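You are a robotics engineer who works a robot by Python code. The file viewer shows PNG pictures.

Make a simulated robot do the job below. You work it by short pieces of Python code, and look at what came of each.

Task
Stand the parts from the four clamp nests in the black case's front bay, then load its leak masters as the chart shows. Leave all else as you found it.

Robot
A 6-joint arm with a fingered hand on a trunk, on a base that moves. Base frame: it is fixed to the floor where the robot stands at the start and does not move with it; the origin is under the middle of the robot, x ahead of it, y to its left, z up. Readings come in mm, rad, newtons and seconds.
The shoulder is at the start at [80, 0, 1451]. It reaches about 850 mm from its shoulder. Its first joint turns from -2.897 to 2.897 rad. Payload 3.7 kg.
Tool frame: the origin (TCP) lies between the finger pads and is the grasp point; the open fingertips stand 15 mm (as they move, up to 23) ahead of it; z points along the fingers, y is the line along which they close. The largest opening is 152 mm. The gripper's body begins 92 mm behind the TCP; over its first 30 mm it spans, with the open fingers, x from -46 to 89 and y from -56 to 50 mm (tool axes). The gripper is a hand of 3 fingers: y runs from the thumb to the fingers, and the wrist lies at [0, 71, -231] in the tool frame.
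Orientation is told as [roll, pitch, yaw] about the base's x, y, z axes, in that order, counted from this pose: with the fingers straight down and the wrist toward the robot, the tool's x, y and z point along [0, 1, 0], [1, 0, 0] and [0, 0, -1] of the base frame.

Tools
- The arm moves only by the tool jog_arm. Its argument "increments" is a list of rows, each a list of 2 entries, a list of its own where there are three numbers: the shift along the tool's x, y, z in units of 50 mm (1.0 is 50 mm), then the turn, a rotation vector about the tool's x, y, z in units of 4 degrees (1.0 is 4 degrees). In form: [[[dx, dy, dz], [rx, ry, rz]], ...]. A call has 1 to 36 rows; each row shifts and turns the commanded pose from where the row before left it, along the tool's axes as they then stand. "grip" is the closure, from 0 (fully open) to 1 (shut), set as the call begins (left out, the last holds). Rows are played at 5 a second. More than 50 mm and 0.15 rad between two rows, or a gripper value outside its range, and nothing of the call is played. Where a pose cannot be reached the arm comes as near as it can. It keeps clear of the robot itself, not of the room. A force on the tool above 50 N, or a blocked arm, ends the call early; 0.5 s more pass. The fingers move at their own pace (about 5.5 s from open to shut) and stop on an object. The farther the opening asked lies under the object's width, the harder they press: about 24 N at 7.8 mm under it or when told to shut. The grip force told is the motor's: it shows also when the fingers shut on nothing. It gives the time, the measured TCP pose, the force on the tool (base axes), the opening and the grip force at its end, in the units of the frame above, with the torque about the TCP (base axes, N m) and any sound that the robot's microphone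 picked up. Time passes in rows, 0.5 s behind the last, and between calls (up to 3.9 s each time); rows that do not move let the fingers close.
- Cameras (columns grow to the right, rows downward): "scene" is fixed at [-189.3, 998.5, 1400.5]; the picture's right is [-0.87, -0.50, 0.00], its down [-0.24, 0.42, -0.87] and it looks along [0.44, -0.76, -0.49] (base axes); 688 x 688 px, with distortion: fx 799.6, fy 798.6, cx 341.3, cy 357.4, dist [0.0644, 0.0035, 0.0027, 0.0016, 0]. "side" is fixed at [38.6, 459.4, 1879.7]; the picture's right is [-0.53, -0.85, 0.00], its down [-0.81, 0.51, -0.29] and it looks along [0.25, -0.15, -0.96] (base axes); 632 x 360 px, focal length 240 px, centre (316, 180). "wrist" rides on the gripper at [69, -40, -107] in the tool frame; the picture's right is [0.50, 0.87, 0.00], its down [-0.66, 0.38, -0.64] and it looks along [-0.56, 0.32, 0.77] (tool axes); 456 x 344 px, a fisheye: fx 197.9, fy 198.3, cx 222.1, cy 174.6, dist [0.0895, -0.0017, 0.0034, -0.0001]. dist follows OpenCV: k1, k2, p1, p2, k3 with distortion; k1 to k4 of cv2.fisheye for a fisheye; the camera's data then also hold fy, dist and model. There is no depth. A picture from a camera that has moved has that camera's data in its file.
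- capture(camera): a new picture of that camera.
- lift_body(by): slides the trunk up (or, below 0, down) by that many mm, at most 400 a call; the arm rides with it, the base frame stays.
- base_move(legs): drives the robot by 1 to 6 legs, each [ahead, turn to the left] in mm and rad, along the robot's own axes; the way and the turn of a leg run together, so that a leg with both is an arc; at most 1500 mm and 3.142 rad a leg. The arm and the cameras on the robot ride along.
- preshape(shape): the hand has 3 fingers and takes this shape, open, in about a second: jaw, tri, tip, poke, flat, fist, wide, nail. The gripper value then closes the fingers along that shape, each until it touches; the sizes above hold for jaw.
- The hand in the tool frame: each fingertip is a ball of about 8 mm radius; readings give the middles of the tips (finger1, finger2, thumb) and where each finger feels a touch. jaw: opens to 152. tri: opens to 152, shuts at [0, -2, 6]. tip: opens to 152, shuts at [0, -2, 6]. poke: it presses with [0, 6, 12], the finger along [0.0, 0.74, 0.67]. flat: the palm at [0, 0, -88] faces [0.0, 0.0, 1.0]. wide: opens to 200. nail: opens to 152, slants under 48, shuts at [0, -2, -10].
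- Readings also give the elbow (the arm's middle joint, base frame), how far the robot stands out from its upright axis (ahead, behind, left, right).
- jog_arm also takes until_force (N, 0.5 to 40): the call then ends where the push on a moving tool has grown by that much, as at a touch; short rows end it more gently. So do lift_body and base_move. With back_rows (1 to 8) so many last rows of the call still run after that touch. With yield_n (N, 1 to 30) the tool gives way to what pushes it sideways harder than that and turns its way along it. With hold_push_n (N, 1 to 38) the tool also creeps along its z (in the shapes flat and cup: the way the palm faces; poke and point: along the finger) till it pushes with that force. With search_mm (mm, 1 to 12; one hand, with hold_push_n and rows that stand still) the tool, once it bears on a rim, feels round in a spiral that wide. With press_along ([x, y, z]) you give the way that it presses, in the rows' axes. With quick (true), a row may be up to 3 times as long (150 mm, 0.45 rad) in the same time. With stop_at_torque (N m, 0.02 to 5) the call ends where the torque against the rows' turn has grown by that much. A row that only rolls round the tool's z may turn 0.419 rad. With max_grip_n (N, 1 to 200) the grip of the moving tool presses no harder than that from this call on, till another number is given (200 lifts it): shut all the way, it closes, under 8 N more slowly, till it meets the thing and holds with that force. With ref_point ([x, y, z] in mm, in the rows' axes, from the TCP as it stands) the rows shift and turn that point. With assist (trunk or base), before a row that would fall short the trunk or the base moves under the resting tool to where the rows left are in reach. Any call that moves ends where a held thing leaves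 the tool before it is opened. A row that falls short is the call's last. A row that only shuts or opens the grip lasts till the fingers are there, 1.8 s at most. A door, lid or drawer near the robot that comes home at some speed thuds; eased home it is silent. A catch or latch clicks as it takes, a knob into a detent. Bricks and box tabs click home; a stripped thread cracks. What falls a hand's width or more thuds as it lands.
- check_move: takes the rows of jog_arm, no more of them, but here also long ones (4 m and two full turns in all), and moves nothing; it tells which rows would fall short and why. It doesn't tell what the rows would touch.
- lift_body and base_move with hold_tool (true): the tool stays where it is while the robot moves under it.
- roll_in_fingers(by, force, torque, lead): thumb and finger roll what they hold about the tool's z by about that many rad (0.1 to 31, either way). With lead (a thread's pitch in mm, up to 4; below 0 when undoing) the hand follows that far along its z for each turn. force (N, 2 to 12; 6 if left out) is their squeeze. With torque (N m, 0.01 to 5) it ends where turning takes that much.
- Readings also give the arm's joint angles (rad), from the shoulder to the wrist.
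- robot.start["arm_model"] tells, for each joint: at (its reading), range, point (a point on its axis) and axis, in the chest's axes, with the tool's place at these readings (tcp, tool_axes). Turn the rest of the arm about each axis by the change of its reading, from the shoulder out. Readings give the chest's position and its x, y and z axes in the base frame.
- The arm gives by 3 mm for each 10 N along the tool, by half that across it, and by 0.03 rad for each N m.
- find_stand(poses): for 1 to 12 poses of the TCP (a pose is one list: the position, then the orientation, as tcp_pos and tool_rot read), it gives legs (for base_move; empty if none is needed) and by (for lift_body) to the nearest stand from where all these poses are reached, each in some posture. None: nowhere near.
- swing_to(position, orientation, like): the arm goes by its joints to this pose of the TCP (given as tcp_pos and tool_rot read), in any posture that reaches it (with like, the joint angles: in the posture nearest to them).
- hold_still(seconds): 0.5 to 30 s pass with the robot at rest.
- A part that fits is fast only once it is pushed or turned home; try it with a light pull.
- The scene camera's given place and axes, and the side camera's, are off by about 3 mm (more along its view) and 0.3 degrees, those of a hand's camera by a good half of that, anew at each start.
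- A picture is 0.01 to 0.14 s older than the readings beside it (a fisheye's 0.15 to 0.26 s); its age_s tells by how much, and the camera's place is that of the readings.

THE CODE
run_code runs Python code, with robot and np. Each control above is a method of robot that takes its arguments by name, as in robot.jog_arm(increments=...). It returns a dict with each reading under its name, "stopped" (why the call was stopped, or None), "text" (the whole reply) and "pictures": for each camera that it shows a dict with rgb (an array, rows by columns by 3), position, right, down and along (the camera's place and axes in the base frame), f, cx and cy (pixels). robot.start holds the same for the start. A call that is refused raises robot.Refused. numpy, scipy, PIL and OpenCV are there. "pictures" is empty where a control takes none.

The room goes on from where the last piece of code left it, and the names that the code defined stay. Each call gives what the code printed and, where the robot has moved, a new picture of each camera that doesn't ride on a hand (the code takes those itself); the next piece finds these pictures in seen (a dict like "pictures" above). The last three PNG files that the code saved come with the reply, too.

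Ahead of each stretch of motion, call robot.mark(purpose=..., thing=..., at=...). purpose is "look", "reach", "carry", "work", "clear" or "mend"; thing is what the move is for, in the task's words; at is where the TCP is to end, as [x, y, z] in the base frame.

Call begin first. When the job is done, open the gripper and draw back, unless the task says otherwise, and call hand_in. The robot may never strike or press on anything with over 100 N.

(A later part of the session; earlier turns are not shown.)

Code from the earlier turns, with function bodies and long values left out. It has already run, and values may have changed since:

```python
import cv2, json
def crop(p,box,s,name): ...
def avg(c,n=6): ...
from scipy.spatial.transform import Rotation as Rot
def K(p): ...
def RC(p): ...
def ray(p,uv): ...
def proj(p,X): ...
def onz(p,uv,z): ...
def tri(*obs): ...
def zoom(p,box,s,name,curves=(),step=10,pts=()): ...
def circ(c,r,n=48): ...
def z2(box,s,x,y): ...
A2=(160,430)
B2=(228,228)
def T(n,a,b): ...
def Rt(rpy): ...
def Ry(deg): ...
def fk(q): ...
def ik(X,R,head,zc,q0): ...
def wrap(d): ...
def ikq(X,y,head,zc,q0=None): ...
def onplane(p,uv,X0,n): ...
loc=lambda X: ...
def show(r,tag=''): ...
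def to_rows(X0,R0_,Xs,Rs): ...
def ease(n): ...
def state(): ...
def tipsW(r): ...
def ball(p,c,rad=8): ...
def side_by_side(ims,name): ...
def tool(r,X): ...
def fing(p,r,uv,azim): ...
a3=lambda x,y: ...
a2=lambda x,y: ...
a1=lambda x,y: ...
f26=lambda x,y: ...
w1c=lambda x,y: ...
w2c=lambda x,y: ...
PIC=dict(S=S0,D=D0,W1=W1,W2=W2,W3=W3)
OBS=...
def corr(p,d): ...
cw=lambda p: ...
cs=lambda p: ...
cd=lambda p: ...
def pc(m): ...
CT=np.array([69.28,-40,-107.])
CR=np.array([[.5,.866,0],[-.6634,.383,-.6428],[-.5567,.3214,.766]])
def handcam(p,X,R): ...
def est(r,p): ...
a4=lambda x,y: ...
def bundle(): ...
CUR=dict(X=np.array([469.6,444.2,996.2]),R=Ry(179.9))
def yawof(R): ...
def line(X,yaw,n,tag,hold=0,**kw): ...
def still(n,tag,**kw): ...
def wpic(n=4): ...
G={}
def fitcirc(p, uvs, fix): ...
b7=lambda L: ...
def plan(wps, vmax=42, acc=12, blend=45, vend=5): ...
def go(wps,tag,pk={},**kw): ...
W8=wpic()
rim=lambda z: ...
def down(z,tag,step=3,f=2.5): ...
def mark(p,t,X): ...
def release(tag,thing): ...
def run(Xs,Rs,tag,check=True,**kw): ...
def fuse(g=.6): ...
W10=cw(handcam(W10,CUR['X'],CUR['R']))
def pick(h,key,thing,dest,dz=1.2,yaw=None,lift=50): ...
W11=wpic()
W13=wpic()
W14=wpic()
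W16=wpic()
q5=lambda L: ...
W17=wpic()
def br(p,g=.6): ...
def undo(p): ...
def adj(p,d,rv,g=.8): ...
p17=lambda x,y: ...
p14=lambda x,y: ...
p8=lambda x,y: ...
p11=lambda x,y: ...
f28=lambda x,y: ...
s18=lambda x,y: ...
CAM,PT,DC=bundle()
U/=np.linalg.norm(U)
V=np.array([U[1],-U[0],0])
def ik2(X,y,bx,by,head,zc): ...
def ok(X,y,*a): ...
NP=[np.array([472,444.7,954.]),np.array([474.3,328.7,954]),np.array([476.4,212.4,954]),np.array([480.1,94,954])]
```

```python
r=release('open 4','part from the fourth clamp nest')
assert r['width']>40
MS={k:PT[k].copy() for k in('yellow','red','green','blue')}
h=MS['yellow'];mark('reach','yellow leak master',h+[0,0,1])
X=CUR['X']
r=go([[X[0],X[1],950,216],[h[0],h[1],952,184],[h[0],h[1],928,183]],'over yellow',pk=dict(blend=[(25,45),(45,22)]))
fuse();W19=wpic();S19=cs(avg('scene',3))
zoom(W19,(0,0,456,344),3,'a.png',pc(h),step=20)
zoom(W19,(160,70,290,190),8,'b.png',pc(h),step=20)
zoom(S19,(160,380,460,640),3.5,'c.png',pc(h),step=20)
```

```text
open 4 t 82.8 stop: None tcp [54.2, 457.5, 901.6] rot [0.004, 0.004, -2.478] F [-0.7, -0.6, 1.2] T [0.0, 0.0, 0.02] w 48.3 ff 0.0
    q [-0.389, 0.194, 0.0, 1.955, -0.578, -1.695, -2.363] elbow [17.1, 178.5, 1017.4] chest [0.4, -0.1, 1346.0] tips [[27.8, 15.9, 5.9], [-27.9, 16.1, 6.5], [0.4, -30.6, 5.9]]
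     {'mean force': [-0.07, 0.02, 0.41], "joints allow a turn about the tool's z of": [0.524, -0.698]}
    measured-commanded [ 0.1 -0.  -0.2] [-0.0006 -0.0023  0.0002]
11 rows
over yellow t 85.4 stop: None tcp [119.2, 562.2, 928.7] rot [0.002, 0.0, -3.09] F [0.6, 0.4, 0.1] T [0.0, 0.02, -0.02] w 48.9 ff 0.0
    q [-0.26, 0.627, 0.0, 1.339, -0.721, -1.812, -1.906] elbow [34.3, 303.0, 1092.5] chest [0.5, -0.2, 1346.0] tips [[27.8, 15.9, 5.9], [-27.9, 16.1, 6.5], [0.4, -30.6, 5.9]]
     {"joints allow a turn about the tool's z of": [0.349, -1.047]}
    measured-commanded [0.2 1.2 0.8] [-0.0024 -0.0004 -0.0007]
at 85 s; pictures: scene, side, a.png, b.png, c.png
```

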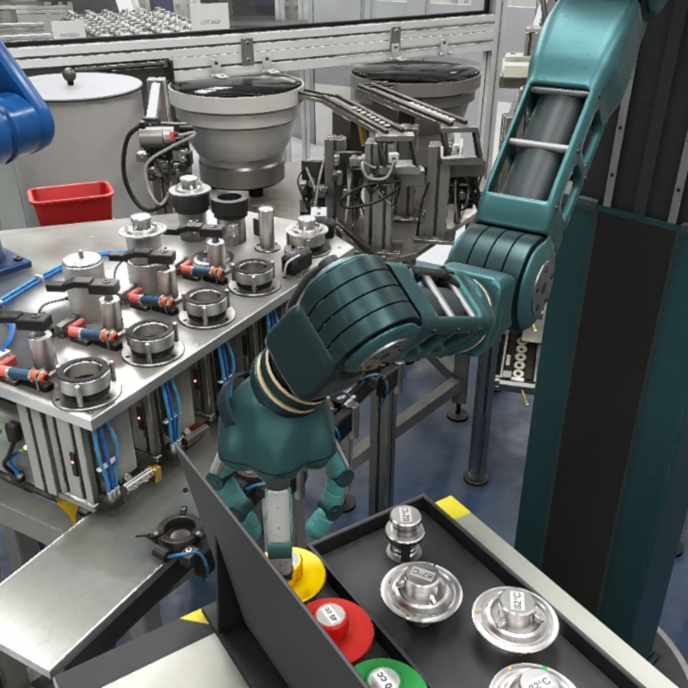

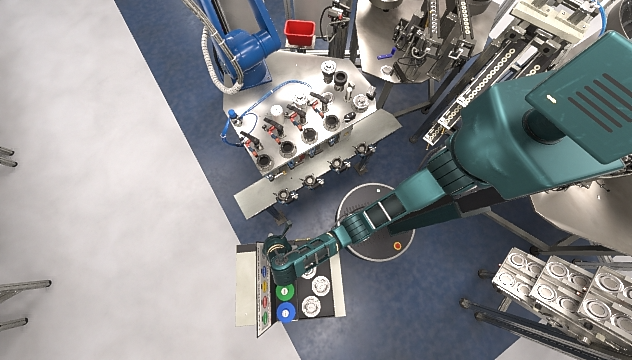

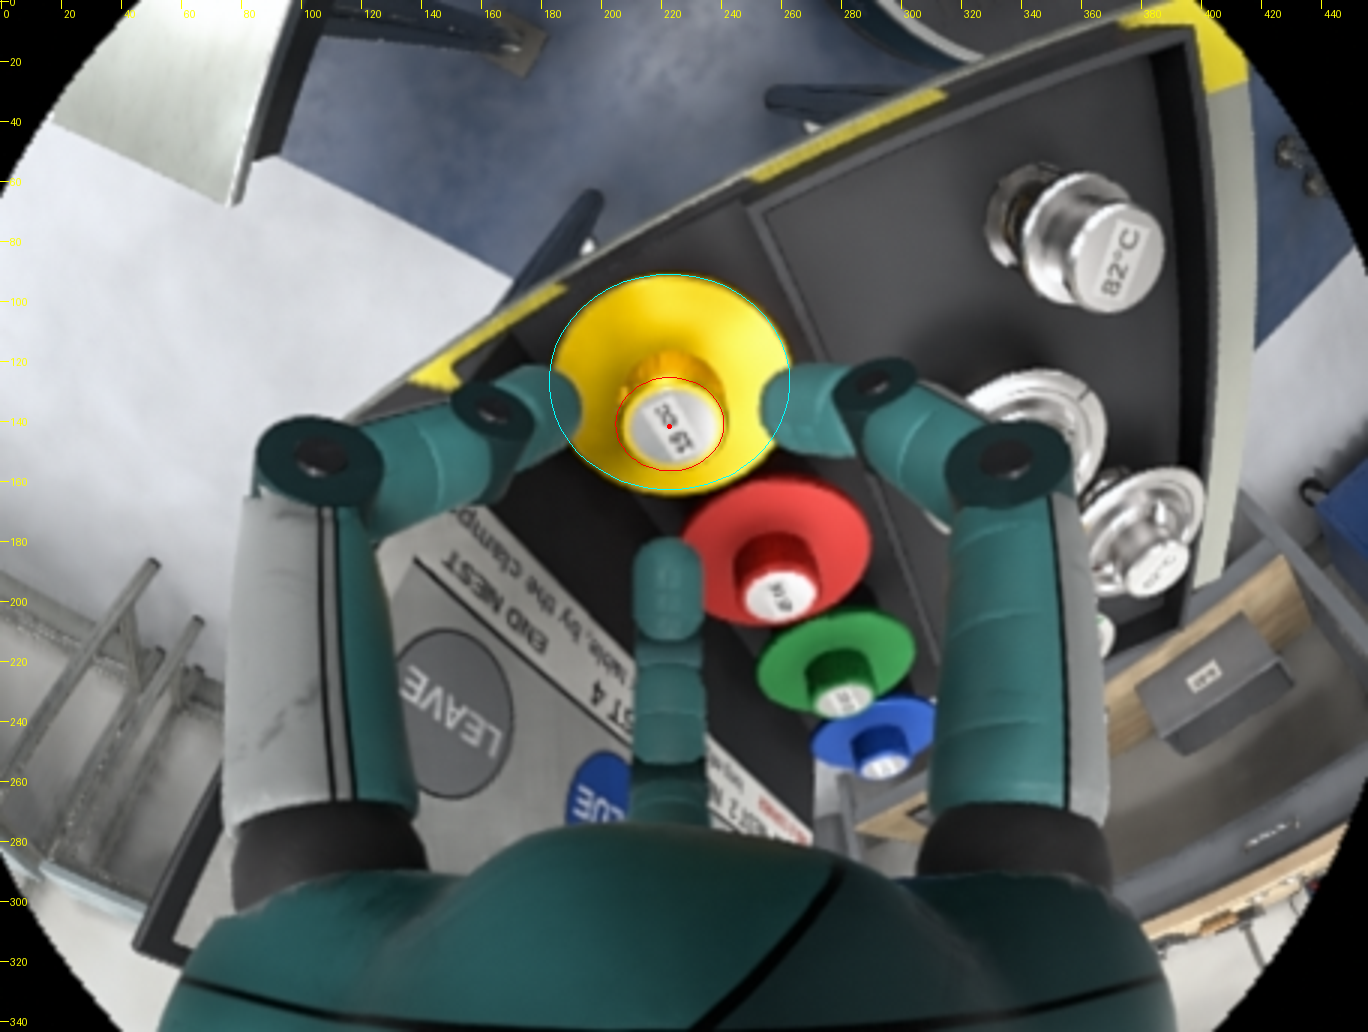

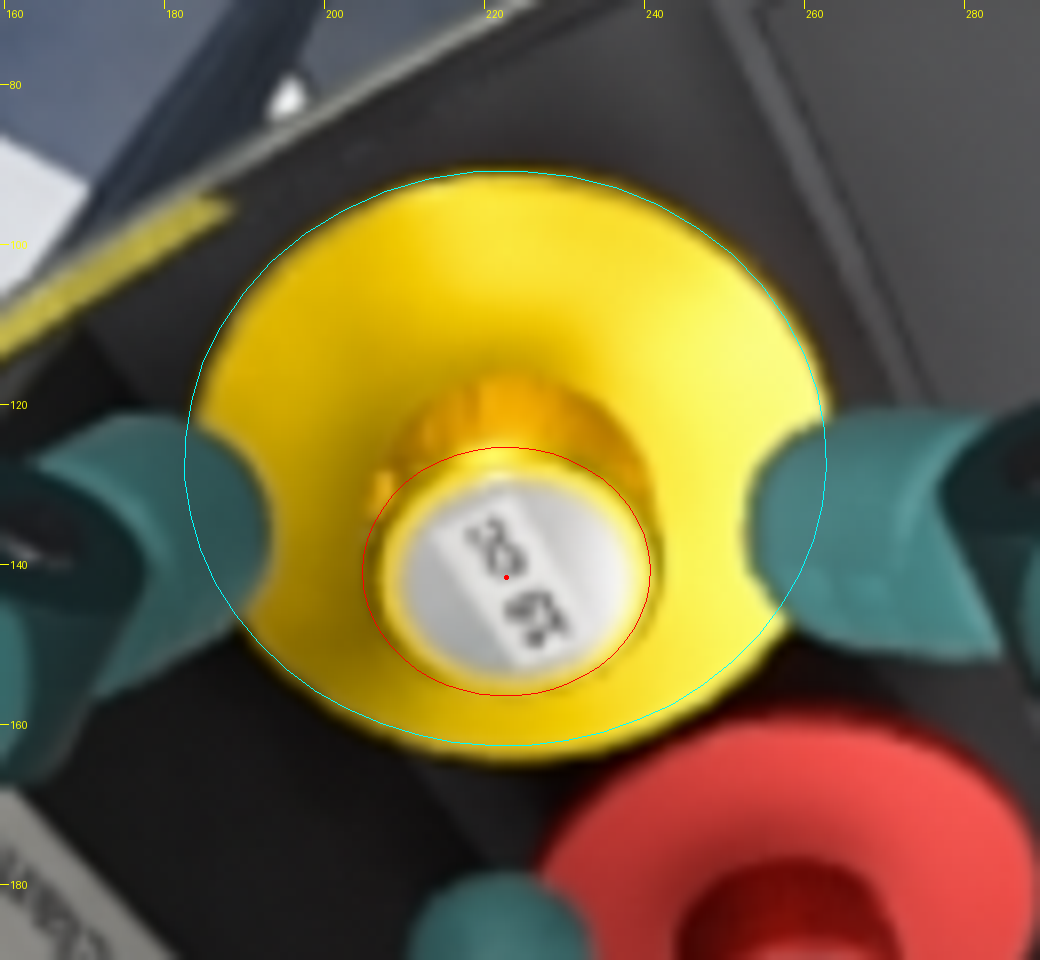

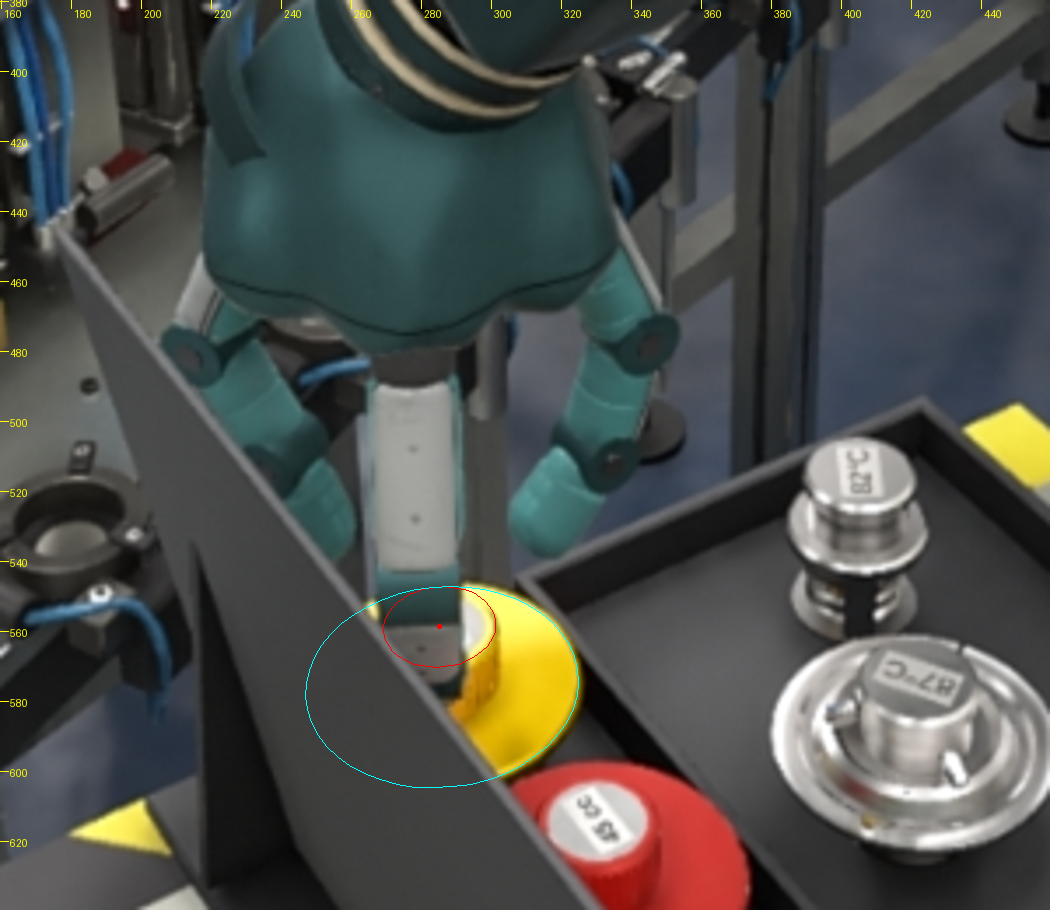

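```python
h=onz(W19,z2((160,70),8,516,581),901.5);print(h)
r=pick(h,'yellow','yellow leak master',NP[2]+[0,0,1],dz=0.8,lift=50)
```

```text
[116.28047472 560.37049035 901.5       ]
at yellow t 86.9 stop: None tcp [117.4, 561.6, 902.2] rot [0.002, 0.0, -3.09] F [-0.7, -0.1, 1.4] T [-0.01, 0.02, 0.0] w 48.4 ff 0.0
    q [-0.262, 0.606, 0.0, 1.279, -0.71, -1.751, -1.85] elbow [35.8, 301.2, 1084.3] chest [0.3, -0.3, 1346.1] tips [[27.8, 15.9, 5.9], [-27.9, 16.1, 6.5], [0.4, -30.6, 5.9]]
     {'touch': [[26.4, 16.6, 16.3], [-26.8, 16.8, 15.0], None], "joints allow a turn about the tool's z of": [0.524, -1.047]}
    measured-commanded [ 0.7  1.1 -0.3] [-0.0007 -0.0012 -0.0007]
grip yellow t 89.6 stop: None tcp [117.8, 560.8, 901.0] rot [0.002, 0.0, -3.089] F [0.0, -0.3, -0.7] T [0.0, -0.01, 0.04] w 27.4 ff 19.0
    q [-0.262, 0.602, 0.0, 1.281, -0.71, -1.751, -1.85] elbow [32.8, 298.4, 1083.5] chest [0.4, -0.1, 1346.0] tips [[15.9, 9.0, 4.5], [-17.6, 10.3, 4.9], [-0.2, -19.3, 4.8]]
     {'mean force': [-0.14, 0.15, 1.19], 'touch': [[10.9, 7.6, 5.4], [-14.4, 7.8, 4.9], [0.4, -13.7, 5.9]], "joints allow a turn about the tool's z of": [0.524, -1.047]}
    measured-commanded [ 1.   0.3 -1.3] [-0.0028 -0.0009 -0.0001]
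lift yellow t 92.1 stop: None tcp [116.6, 560.8, 951.6] rot [0.002, 0.0, -3.089] F [0.2, 0.2, -1.1] T [0.0, 0.01, 0.0] w 27.1 ff 20.1
    q [-0.262, 0.644, 0.0, 1.4, -0.737, -1.871, -1.958] elbow [33.7, 307.6, 1092.1] chest [0.4, 0.1, 1346.0] tips [[15.9, 9.0, 4.5], [-17.6, 10.3, 4.9], [-0.2, -19.3, 4.8]]
     {'touch': [[11.0, 7.2, 5.2], [-13.7, 7.1, 5.4], [-0.1, -13.7, 5.1]], "joints allow a turn about the tool's z of": [0.175, -1.047]}
    measured-commanded [-0.1  0.  -0.9] [-0.0022 -0.001  -0.0002]
at 92 s; pictures: scene, side, a.png, b.png
```

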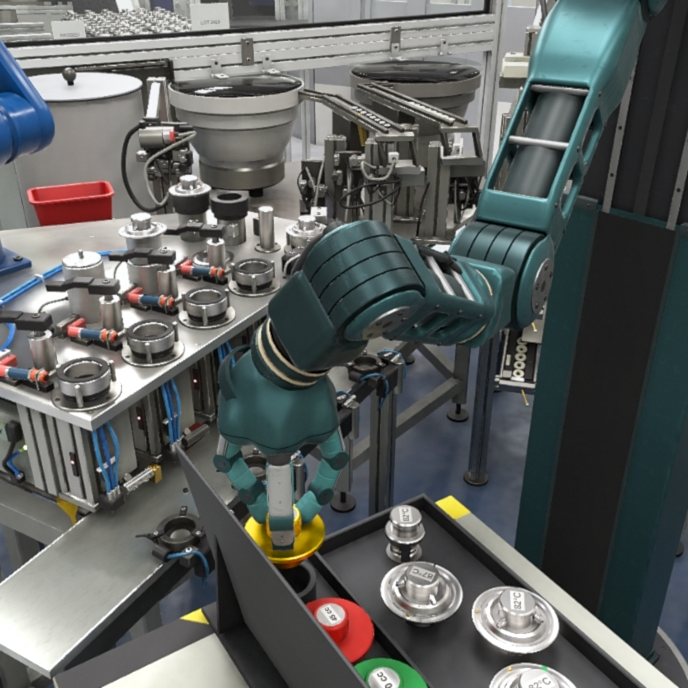

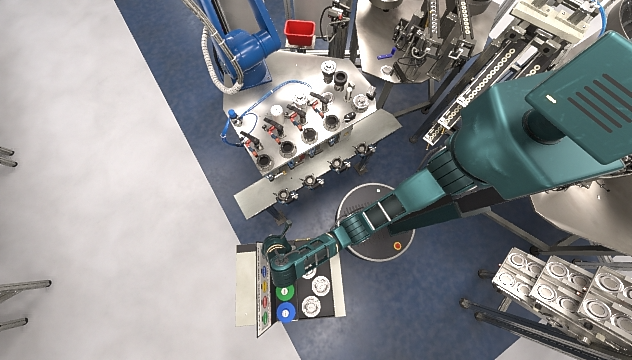

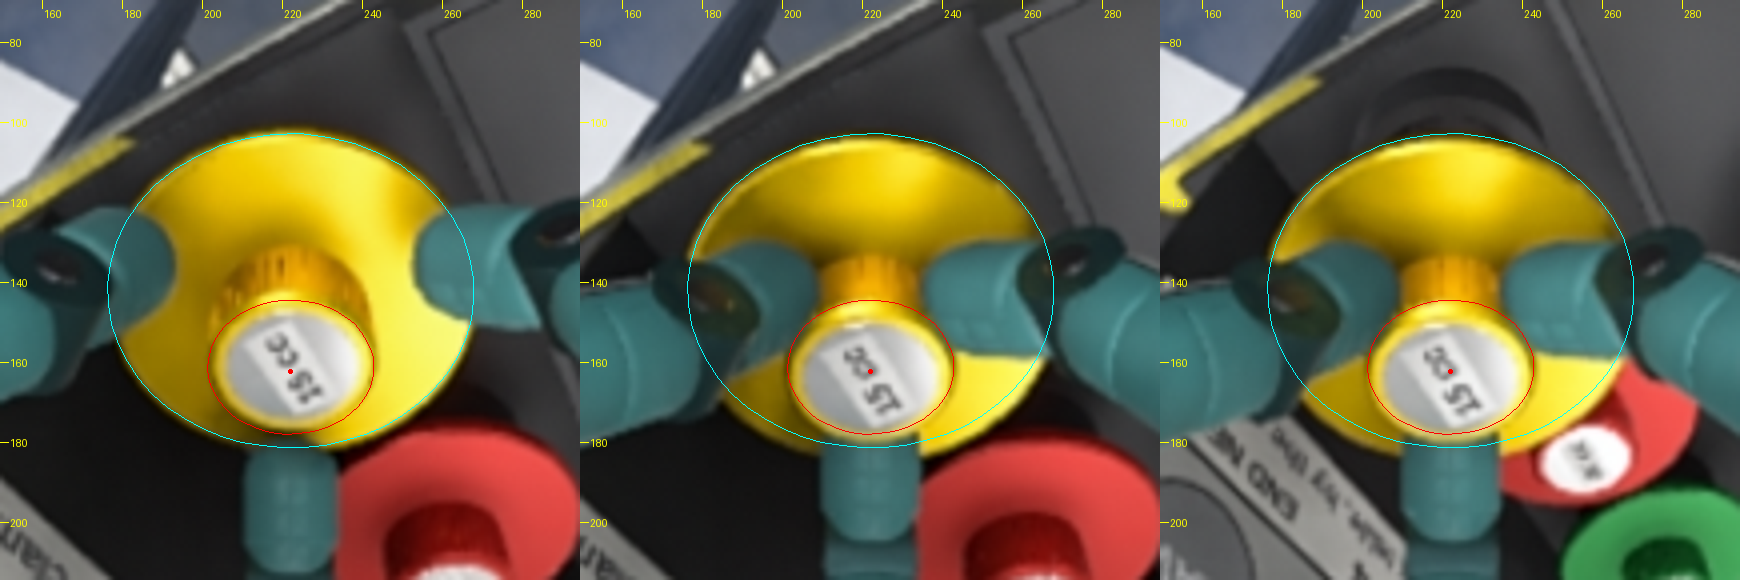

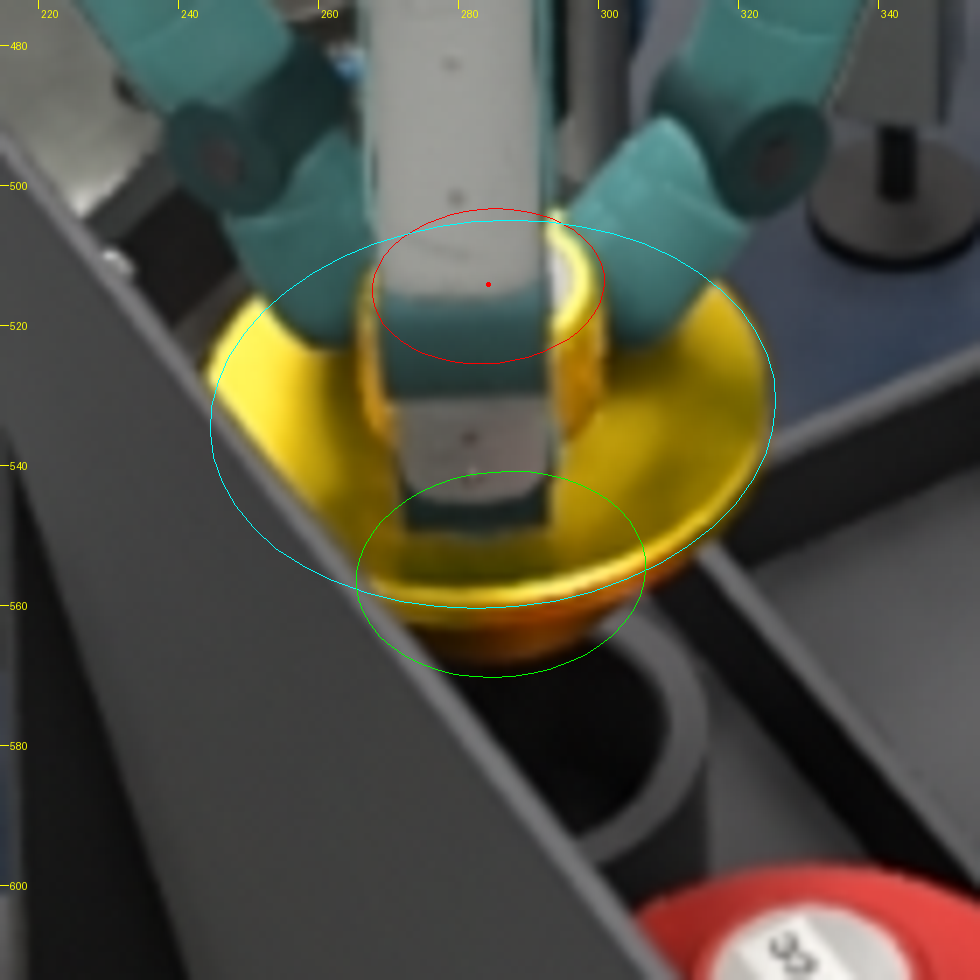

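```python
fuse()
def held(p,uv,dz):
    X=onz(p,uv,CUR['X'][2]-dz);return CUR['R'].T@(X-CUR['X'])*[1,1,0]
up=cw(handcam(G['yellow']['up'],CUR['X'],CUR['R']))
off=held(up,z2((150,70),4,1451-1160,378),0.5);print('offset in hand',off)
n=NP[2];t=n-Ry(148)@off
r=go([[290,420,1000,176],[t[0],t[1],1015,148],[t[0],t[1],984,148]],'over N3',pk=dict(blend=[130,(60,29)]))
fuse();W20=wpic();S20=cs(avg('scene',4))
def nestc(n): return [(circ([n[0],n[1],931.5],28.8),'red'),(circ([n[0],n[1],931.5],20.6),'red'),(circ([n[0],n[1],902],39.5),'red')]
def align(W,S,n,off,dz):
    c=CUR['X']+CUR['R']@off-[0,0,dz];cvs=nestc(n)+[(circ(c-[0,0,17],34.3),'cyan')]
    u,v=proj(S,n).astype(int)
    side_by_side([zoom(W,(160,60,285,195),7,None,cvs,step=20),zoom(S,(u-45,v-50,u+45,v+55),9,None,cvs+[(circ(c-[0,0,44],17),'lime')],step=20)],'a.png')
align(W20,S20,n,off,.5)
```

```text
offset in hand [-0.98548149  0.59088539  0.        ]
18 rows
over N3 t 96.2 stop: None tcp [477.7, 210.7, 983.1] rot [0.0, -0.003, 2.583] F [0.0, -0.6, -2.3] T [0.0, -0.04, 0.03] w 27.2 ff 20.1
    q [0.85, 0.545, 0.0, 1.728, -0.572, -1.791, -2.438] elbow [217.7, 157.6, 1073.4] chest [0.8, -0.1, 1346.0] tips [[15.9, 9.0, 4.5], [-17.6, 10.3, 4.9], [-0.2, -19.3, 4.8]]
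     {'touch': [[11.0, 7.1, 5.2], [-14.2, 7.2, 4.8], [0.2, -13.8, 5.7]], "joints allow a turn about the tool's z of": [0.524, -0.698]}
    measured-commanded [ 1.6 -0.1 -0.6] [0.0023 0.002  0.0003]
at 96 s; pictures: scene, side, a.png
```

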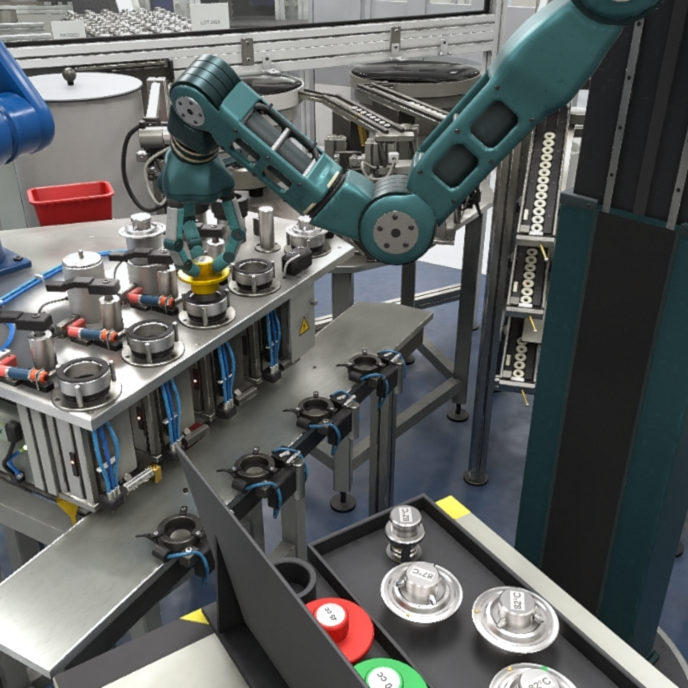

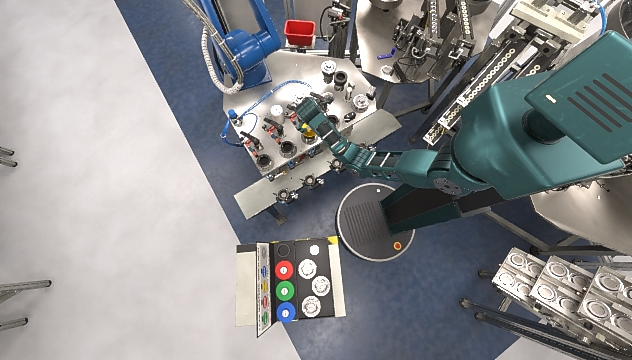

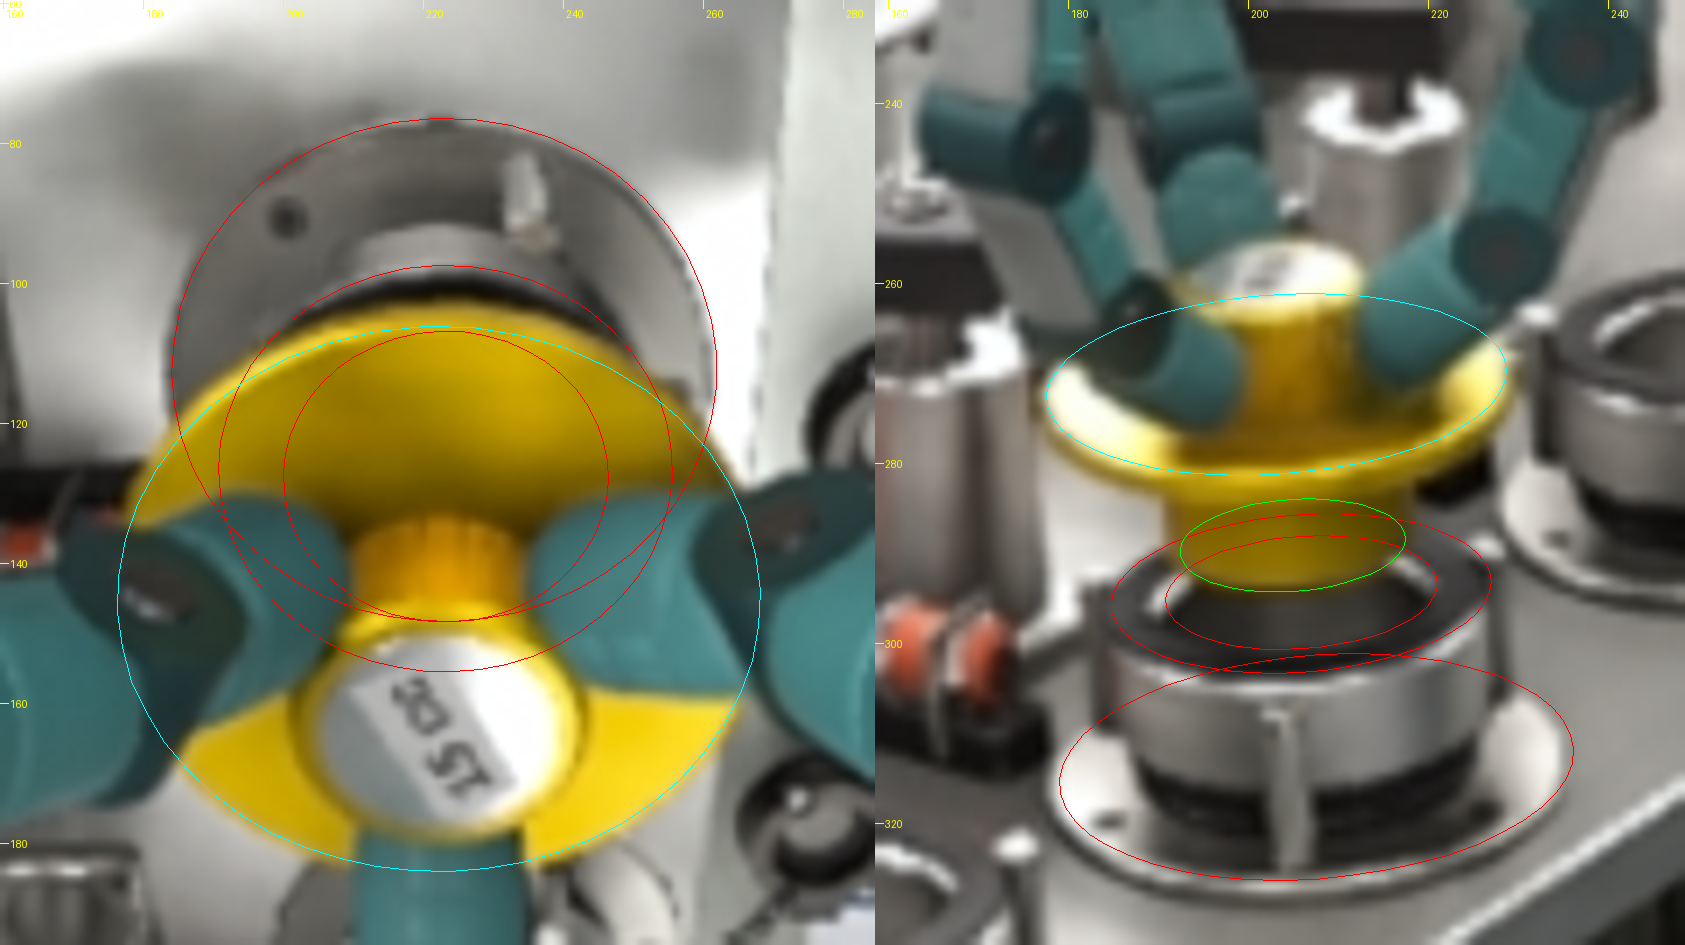

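```python
def insert(xy,tag,z=950,f=4):
    X0=CUR['X'].copy();zs=[X0[2]-3]
    while zs[-1]>z: zs.append(zs[-1]-(5 if zs[-1]>962 else 2.5))
    Xs=[np.r_[X0[:2]+(np.array(xy)-X0[:2])*min(1,(i+1)/1.5),zz] for i,zz in enumerate(zs)]
    return run(Xs,[Ry(yawof(CUR['R']))]*len(Xs),tag,until_force=f)
print(CUR['X'])
r=insert([476.9,211.6],'seat yellow')
W21=wpic();S21=cs(avg('scene',4));align(W21,S21,n,off,.5)
```

```text
[477.33572844 211.1894996  983.66373406]
seat yellow t 98.8 stop: stopped in row 10: the force on the tool changed by as much as was asked; the commanded pose now lies on the row's line, as far along as the tool got tcp [477.3, 213.0, 953.9] rot [-0.002, 0.002, 2.586] F [0.5, 0.2, 0.2] T [0.02, -0.01, -0.03] w 27.6 ff 19.6
    q [0.848, 0.499, 0.0, 1.682, -0.565, -1.71, -2.386] elbow [203.8, 153.8, 1065.5] chest [0.6, -0.2, 1346.0] tips [[15.9, 9.0, 4.5], [-17.6, 10.3, 4.9], [-0.2, -19.3, 4.8]]
     {'touch': [[11.0, 6.6, 5.0], [-14.0, 8.0, 4.7], [0.3, -14.6, 5.0]], "joints allow a turn about the tool's z of": [0.524, -0.698], 'stopped in row 10': "the force on the tool changed by as much as was asked; the commanded pose now lies on the row's line, as far along as the tool got"}
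    measured-commanded [-0.4  1.1  6.1] [ 0.0025 -0.0031  0.002 ]
at 99 s; pictures: scene, side, a.png
```

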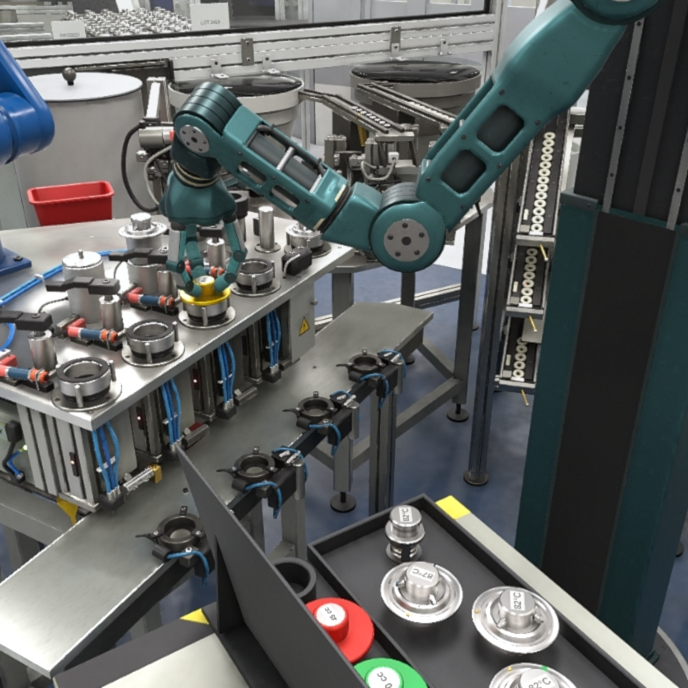

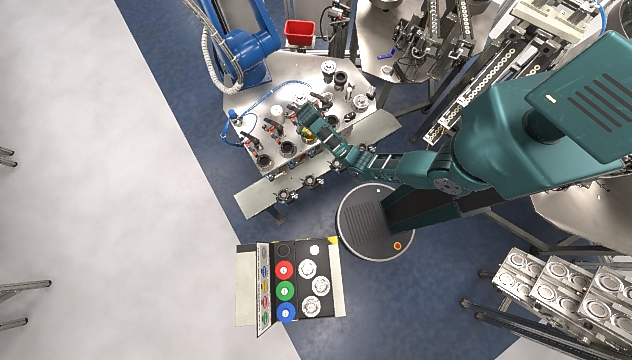

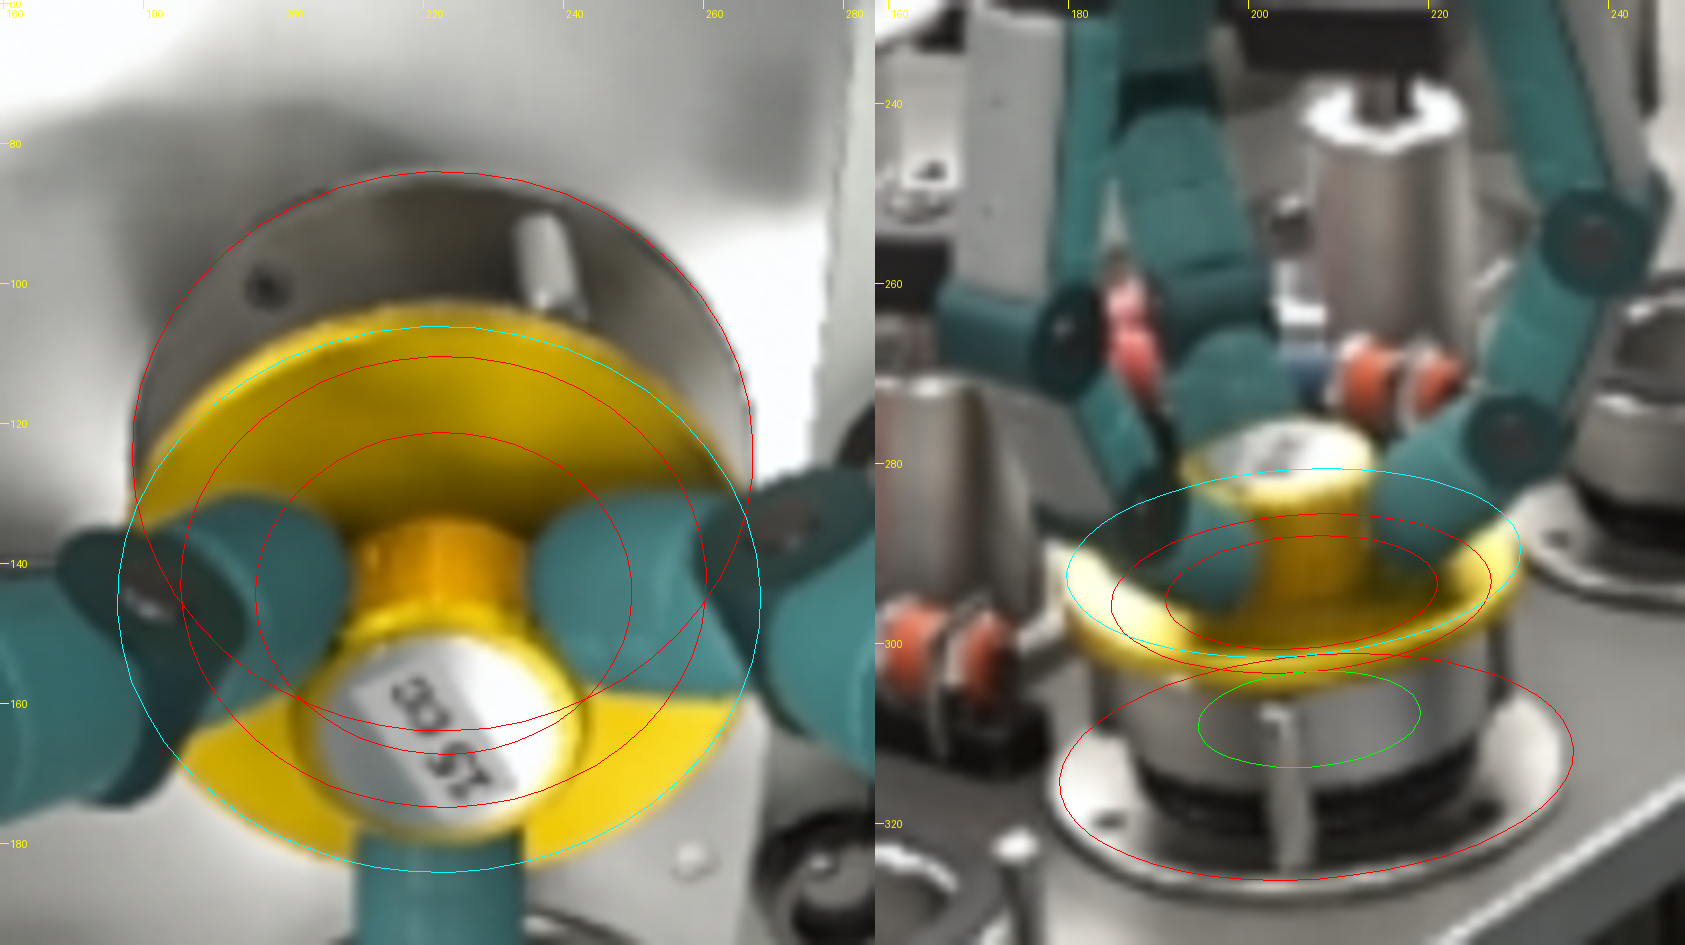

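```python
r=release('open yellow','yellow leak master')
assert r['width']>40
def to_master(k,ymid=176):
    h=MS[k];mark('reach',k+' leak master',h+[0,0,1.8]);X=CUR['X'];y=yawof(CUR['R']);f=h-40*V-15*U
    r=go([[X[0],X[1],1010,y],[290,425,990,ymid],[f[0],f[1],958,188],[h[0],h[1],950,184],[h[0],h[1],928,183]],'over '+k,pk=dict(blend=[(30,60),130,(60,20),(20,20)]))
    fuse();W=wpic();zoom(W,(160,70,290,190),8,'a.png',pc(h),step=20);return W
W22=to_master('red')
S22=cs(avg('scene',4));zoom(S22,(130,240,290,350),7,'b.png',step=20)
```

```text
open yellow t 100.2 stop: None tcp [477.2, 212.7, 953.6] rot [-0.002, 0.0, 2.586] F [-0.2, -0.7, 0.4] T [-0.01, 0.02, 0.01] w 53.5 ff 0.1
    q [0.848, 0.499, 0.0, 1.681, -0.565, -1.71, -2.386] elbow [203.8, 153.8, 1065.5] chest [0.7, -0.2, 1346.0] tips [[31.6, 17.6, 6.6], [-32.5, 19.3, 5.6], [0.4, -32.5, 6.3]]
     {'mean force': [0.1, 0.13, 1.31], 'touch': [None, None, [-0.2, -33.2, 13.7]], "joints allow a turn about the tool's z of": [0.524, -0.698]}
    measured-commanded [-0.5  0.8 -0.3] [ 0.0033 -0.0015  0.0019]
23 rows
over red t 105.3 stop: None tcp [50.3, 594.5, 926.5] rot [0.007, 0.001, -3.09] F [0.5, 0.7, 0.6] T [0.0, 0.0, 0.01] w 46.7 ff 0.0
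    q [-0.393, 0.744, 0.0, 1.105, -0.723, -1.806, -1.73] elbow [2.3, 336.4, 1119.7] chest [0.3, -0.1, 1346.0] tips [[27.2, 15.6, 6.4], [-28.0, 15.5, 6.1], [0.5, -32.4, 5.2]]
     {"joints allow a turn about the tool's z of": [0.524, -1.222]}
    measured-commanded [-1.8 -0.1 -2.7] [-0.0048  0.0005 -0.0005]
at 105 s; pictures: scene, side, a.png, b.png
```

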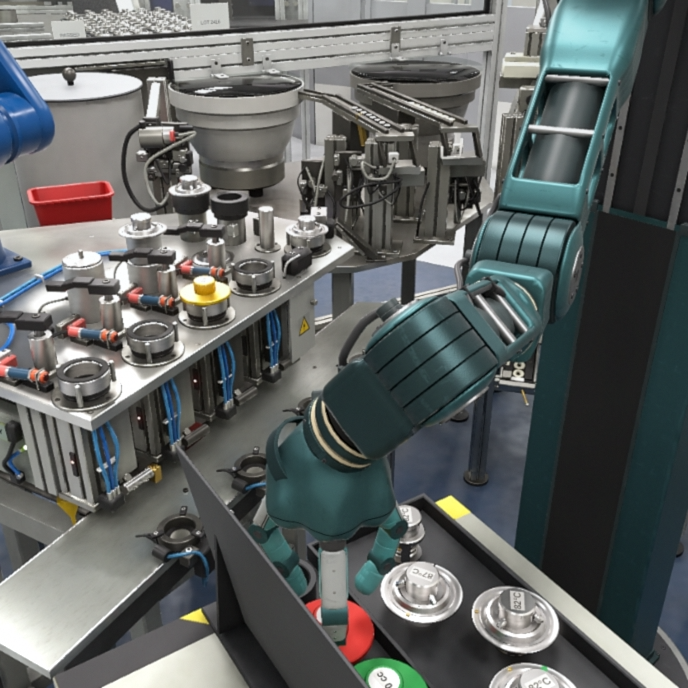

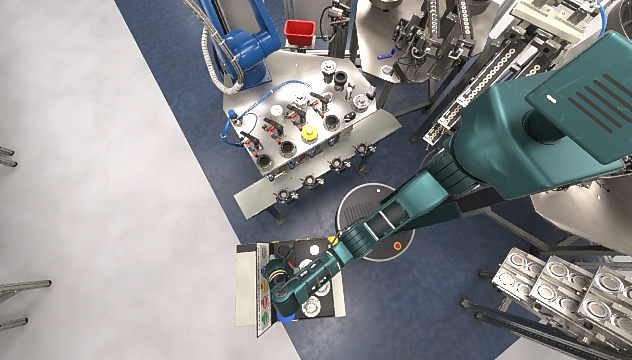

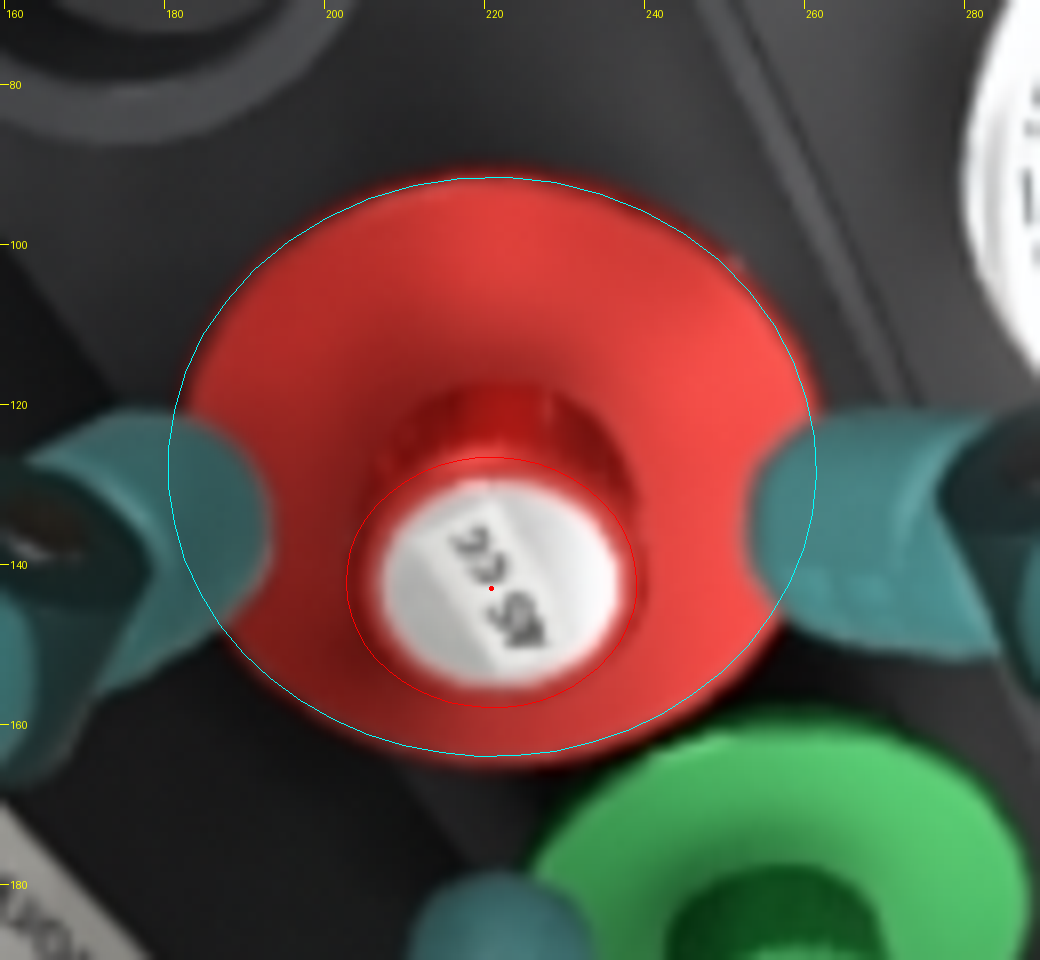

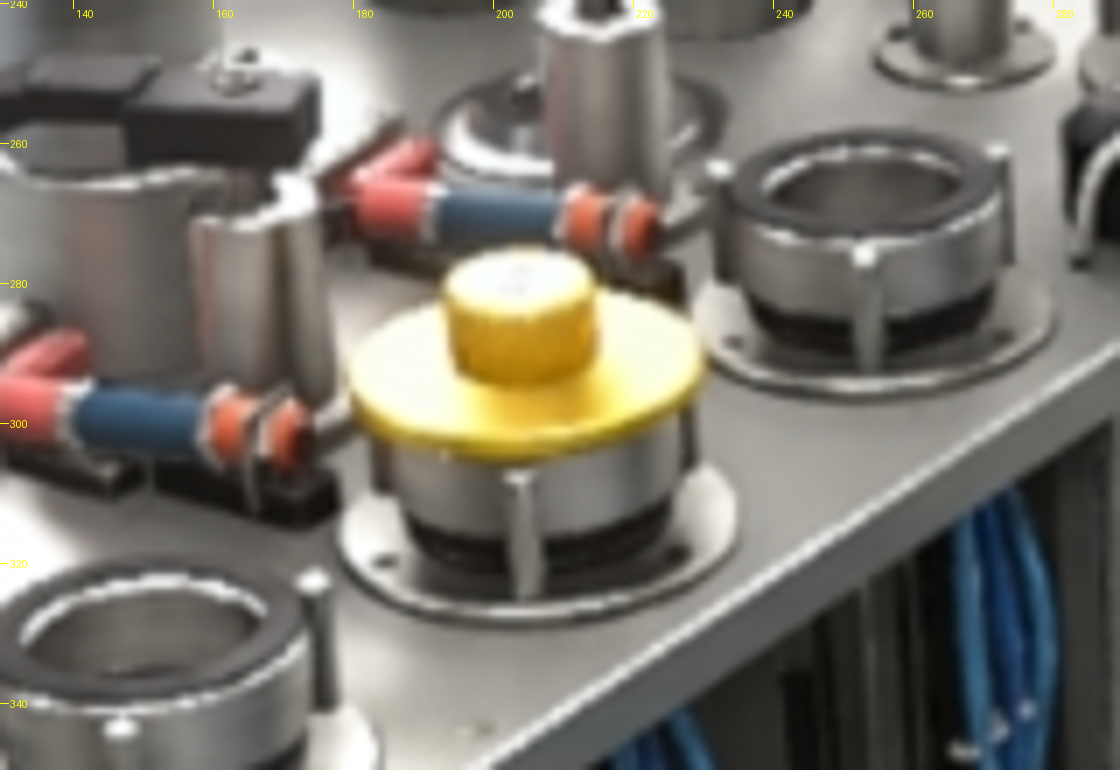

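```python
h=onz(W22,z2((160,70),8,500,587),901.5);print(h)
r=pick(h,'red','red leak master',NP[1]+[0,0,1],dz=1.6,lift=50)
def label(p):
    # white label disc of a held master -> centre in the hand's frame
    a=cv2.resize(np.asarray(p['rgb']).astype('float32')[135:190,195:250],None,fx=6,fy=6,interpolation=cv2.INTER_CUBIC)
    m=((a.min(2)>120)&((a.max(2)-a.min(2))<60)).astype('uint8')
    cs_,_=cv2.findContours(m,cv2.RETR_EXTERNAL,cv2.CHAIN_APPROX_NONE);c=max(cs_,key=cv2.contourArea)
    (u,v),ax,an=cv2.fitEllipse(c);print('label',z2((195,135),6,u+.5,v+.5),np.array(ax)/6);return np.array(z2((195,135),6,u+.5,v+.5))+[0,.6]
label(G['yellow']['up'])
fuse();up=cw(handcam(G['red']['up'],CUR['X'],CUR['R']));off=held(up,label(up),1.3);print(off)
```

```text
[ 50.92630364 593.81649542 901.5       ]
at red t 106.9 stop: None tcp [52.4, 593.7, 903.1] rot [-0.007, 0.006, -3.089] F [-0.5, 1.1, 0.9] T [-0.02, 0.03, 0.0] w 46.7 ff 0.1
    q [-0.393, 0.717, 0.0, 1.068, -0.716, -1.751, -1.681] elbow [2.8, 326.4, 1112.5] chest [0.4, -0.2, 1346.0] tips [[27.2, 15.6, 6.4], [-28.0, 15.5, 6.1], [0.5, -32.4, 5.2]]
     {'touch': [[26.9, 16.4, 16.7], None, None], "joints allow a turn about the tool's z of": [0.873, -1.222]}
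    measured-commanded [ 0.8 -0.2 -0. ] [ 0.0078 -0.0046 -0.0004]
grip red t 109.2 stop: None tcp [52.5, 593.7, 902.9] rot [-0.007, 0.006, -3.089] F [1.0, -0.5, -0.4] T [-0.02, -0.03, 0.0] w 23.4 ff 13.9
    q [-0.393, 0.717, 0.0, 1.068, -0.717, -1.751, -1.679] elbow [2.8, 326.4, 1112.5] chest [0.4, 0.0, 1346.0] tips [[15.7, 8.8, 6.2], [-18.3, 10.0, 6.1], [1.2, -18.8, 6.5]]
     {'mean force': [-0.03, -0.12, 0.23], 'touch': [[10.9, 7.3, 6.4], [-14.1, 8.4, 5.3], [0.6, -14.7, 6.3]], "joints allow a turn about the tool's z of": [0.873, -1.222]}
    measured-commanded [ 0.9 -0.2 -0.2] [ 0.0079 -0.0048 -0.0006]
lift red t 111.8 stop: None tcp [52.4, 593.7, 952.1] rot [-0.007, 0.006, -3.089] F [-0.1, -0.2, -1.6] T [0.0, -0.04, -0.04] w 23.4 ff 19.7
    q [-0.393, 0.745, 0.0, 1.203, -0.744, -1.871, -1.792] elbow [4.2, 333.5, 1119.9] chest [0.4, 0.2, 1346.0] tips [[15.6, 8.5, 5.1], [-18.2, 11.2, 5.5], [1.2, -18.8, 6.5]]
     {'touch': [[11.6, 7.3, 5.7], [-13.8, 7.6, 6.5], [0.2, -13.7, 5.9]], "joints allow a turn about the tool's z of": [0.175, -1.222]}
    measured-commanded [ 0.5  0.2 -0.5] [ 0.0084 -0.0051  0.0004]
label (222.2716496785482, 164.1607437133789) [26.30007426 32.9723053 ]
label (222.19021352132162, 163.9369328816732) [26.6638031  33.49175262]
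[-1.93322362  1.08785909  0.        ]
at 112 s; pictures: scene, side, a.png, b.png
```

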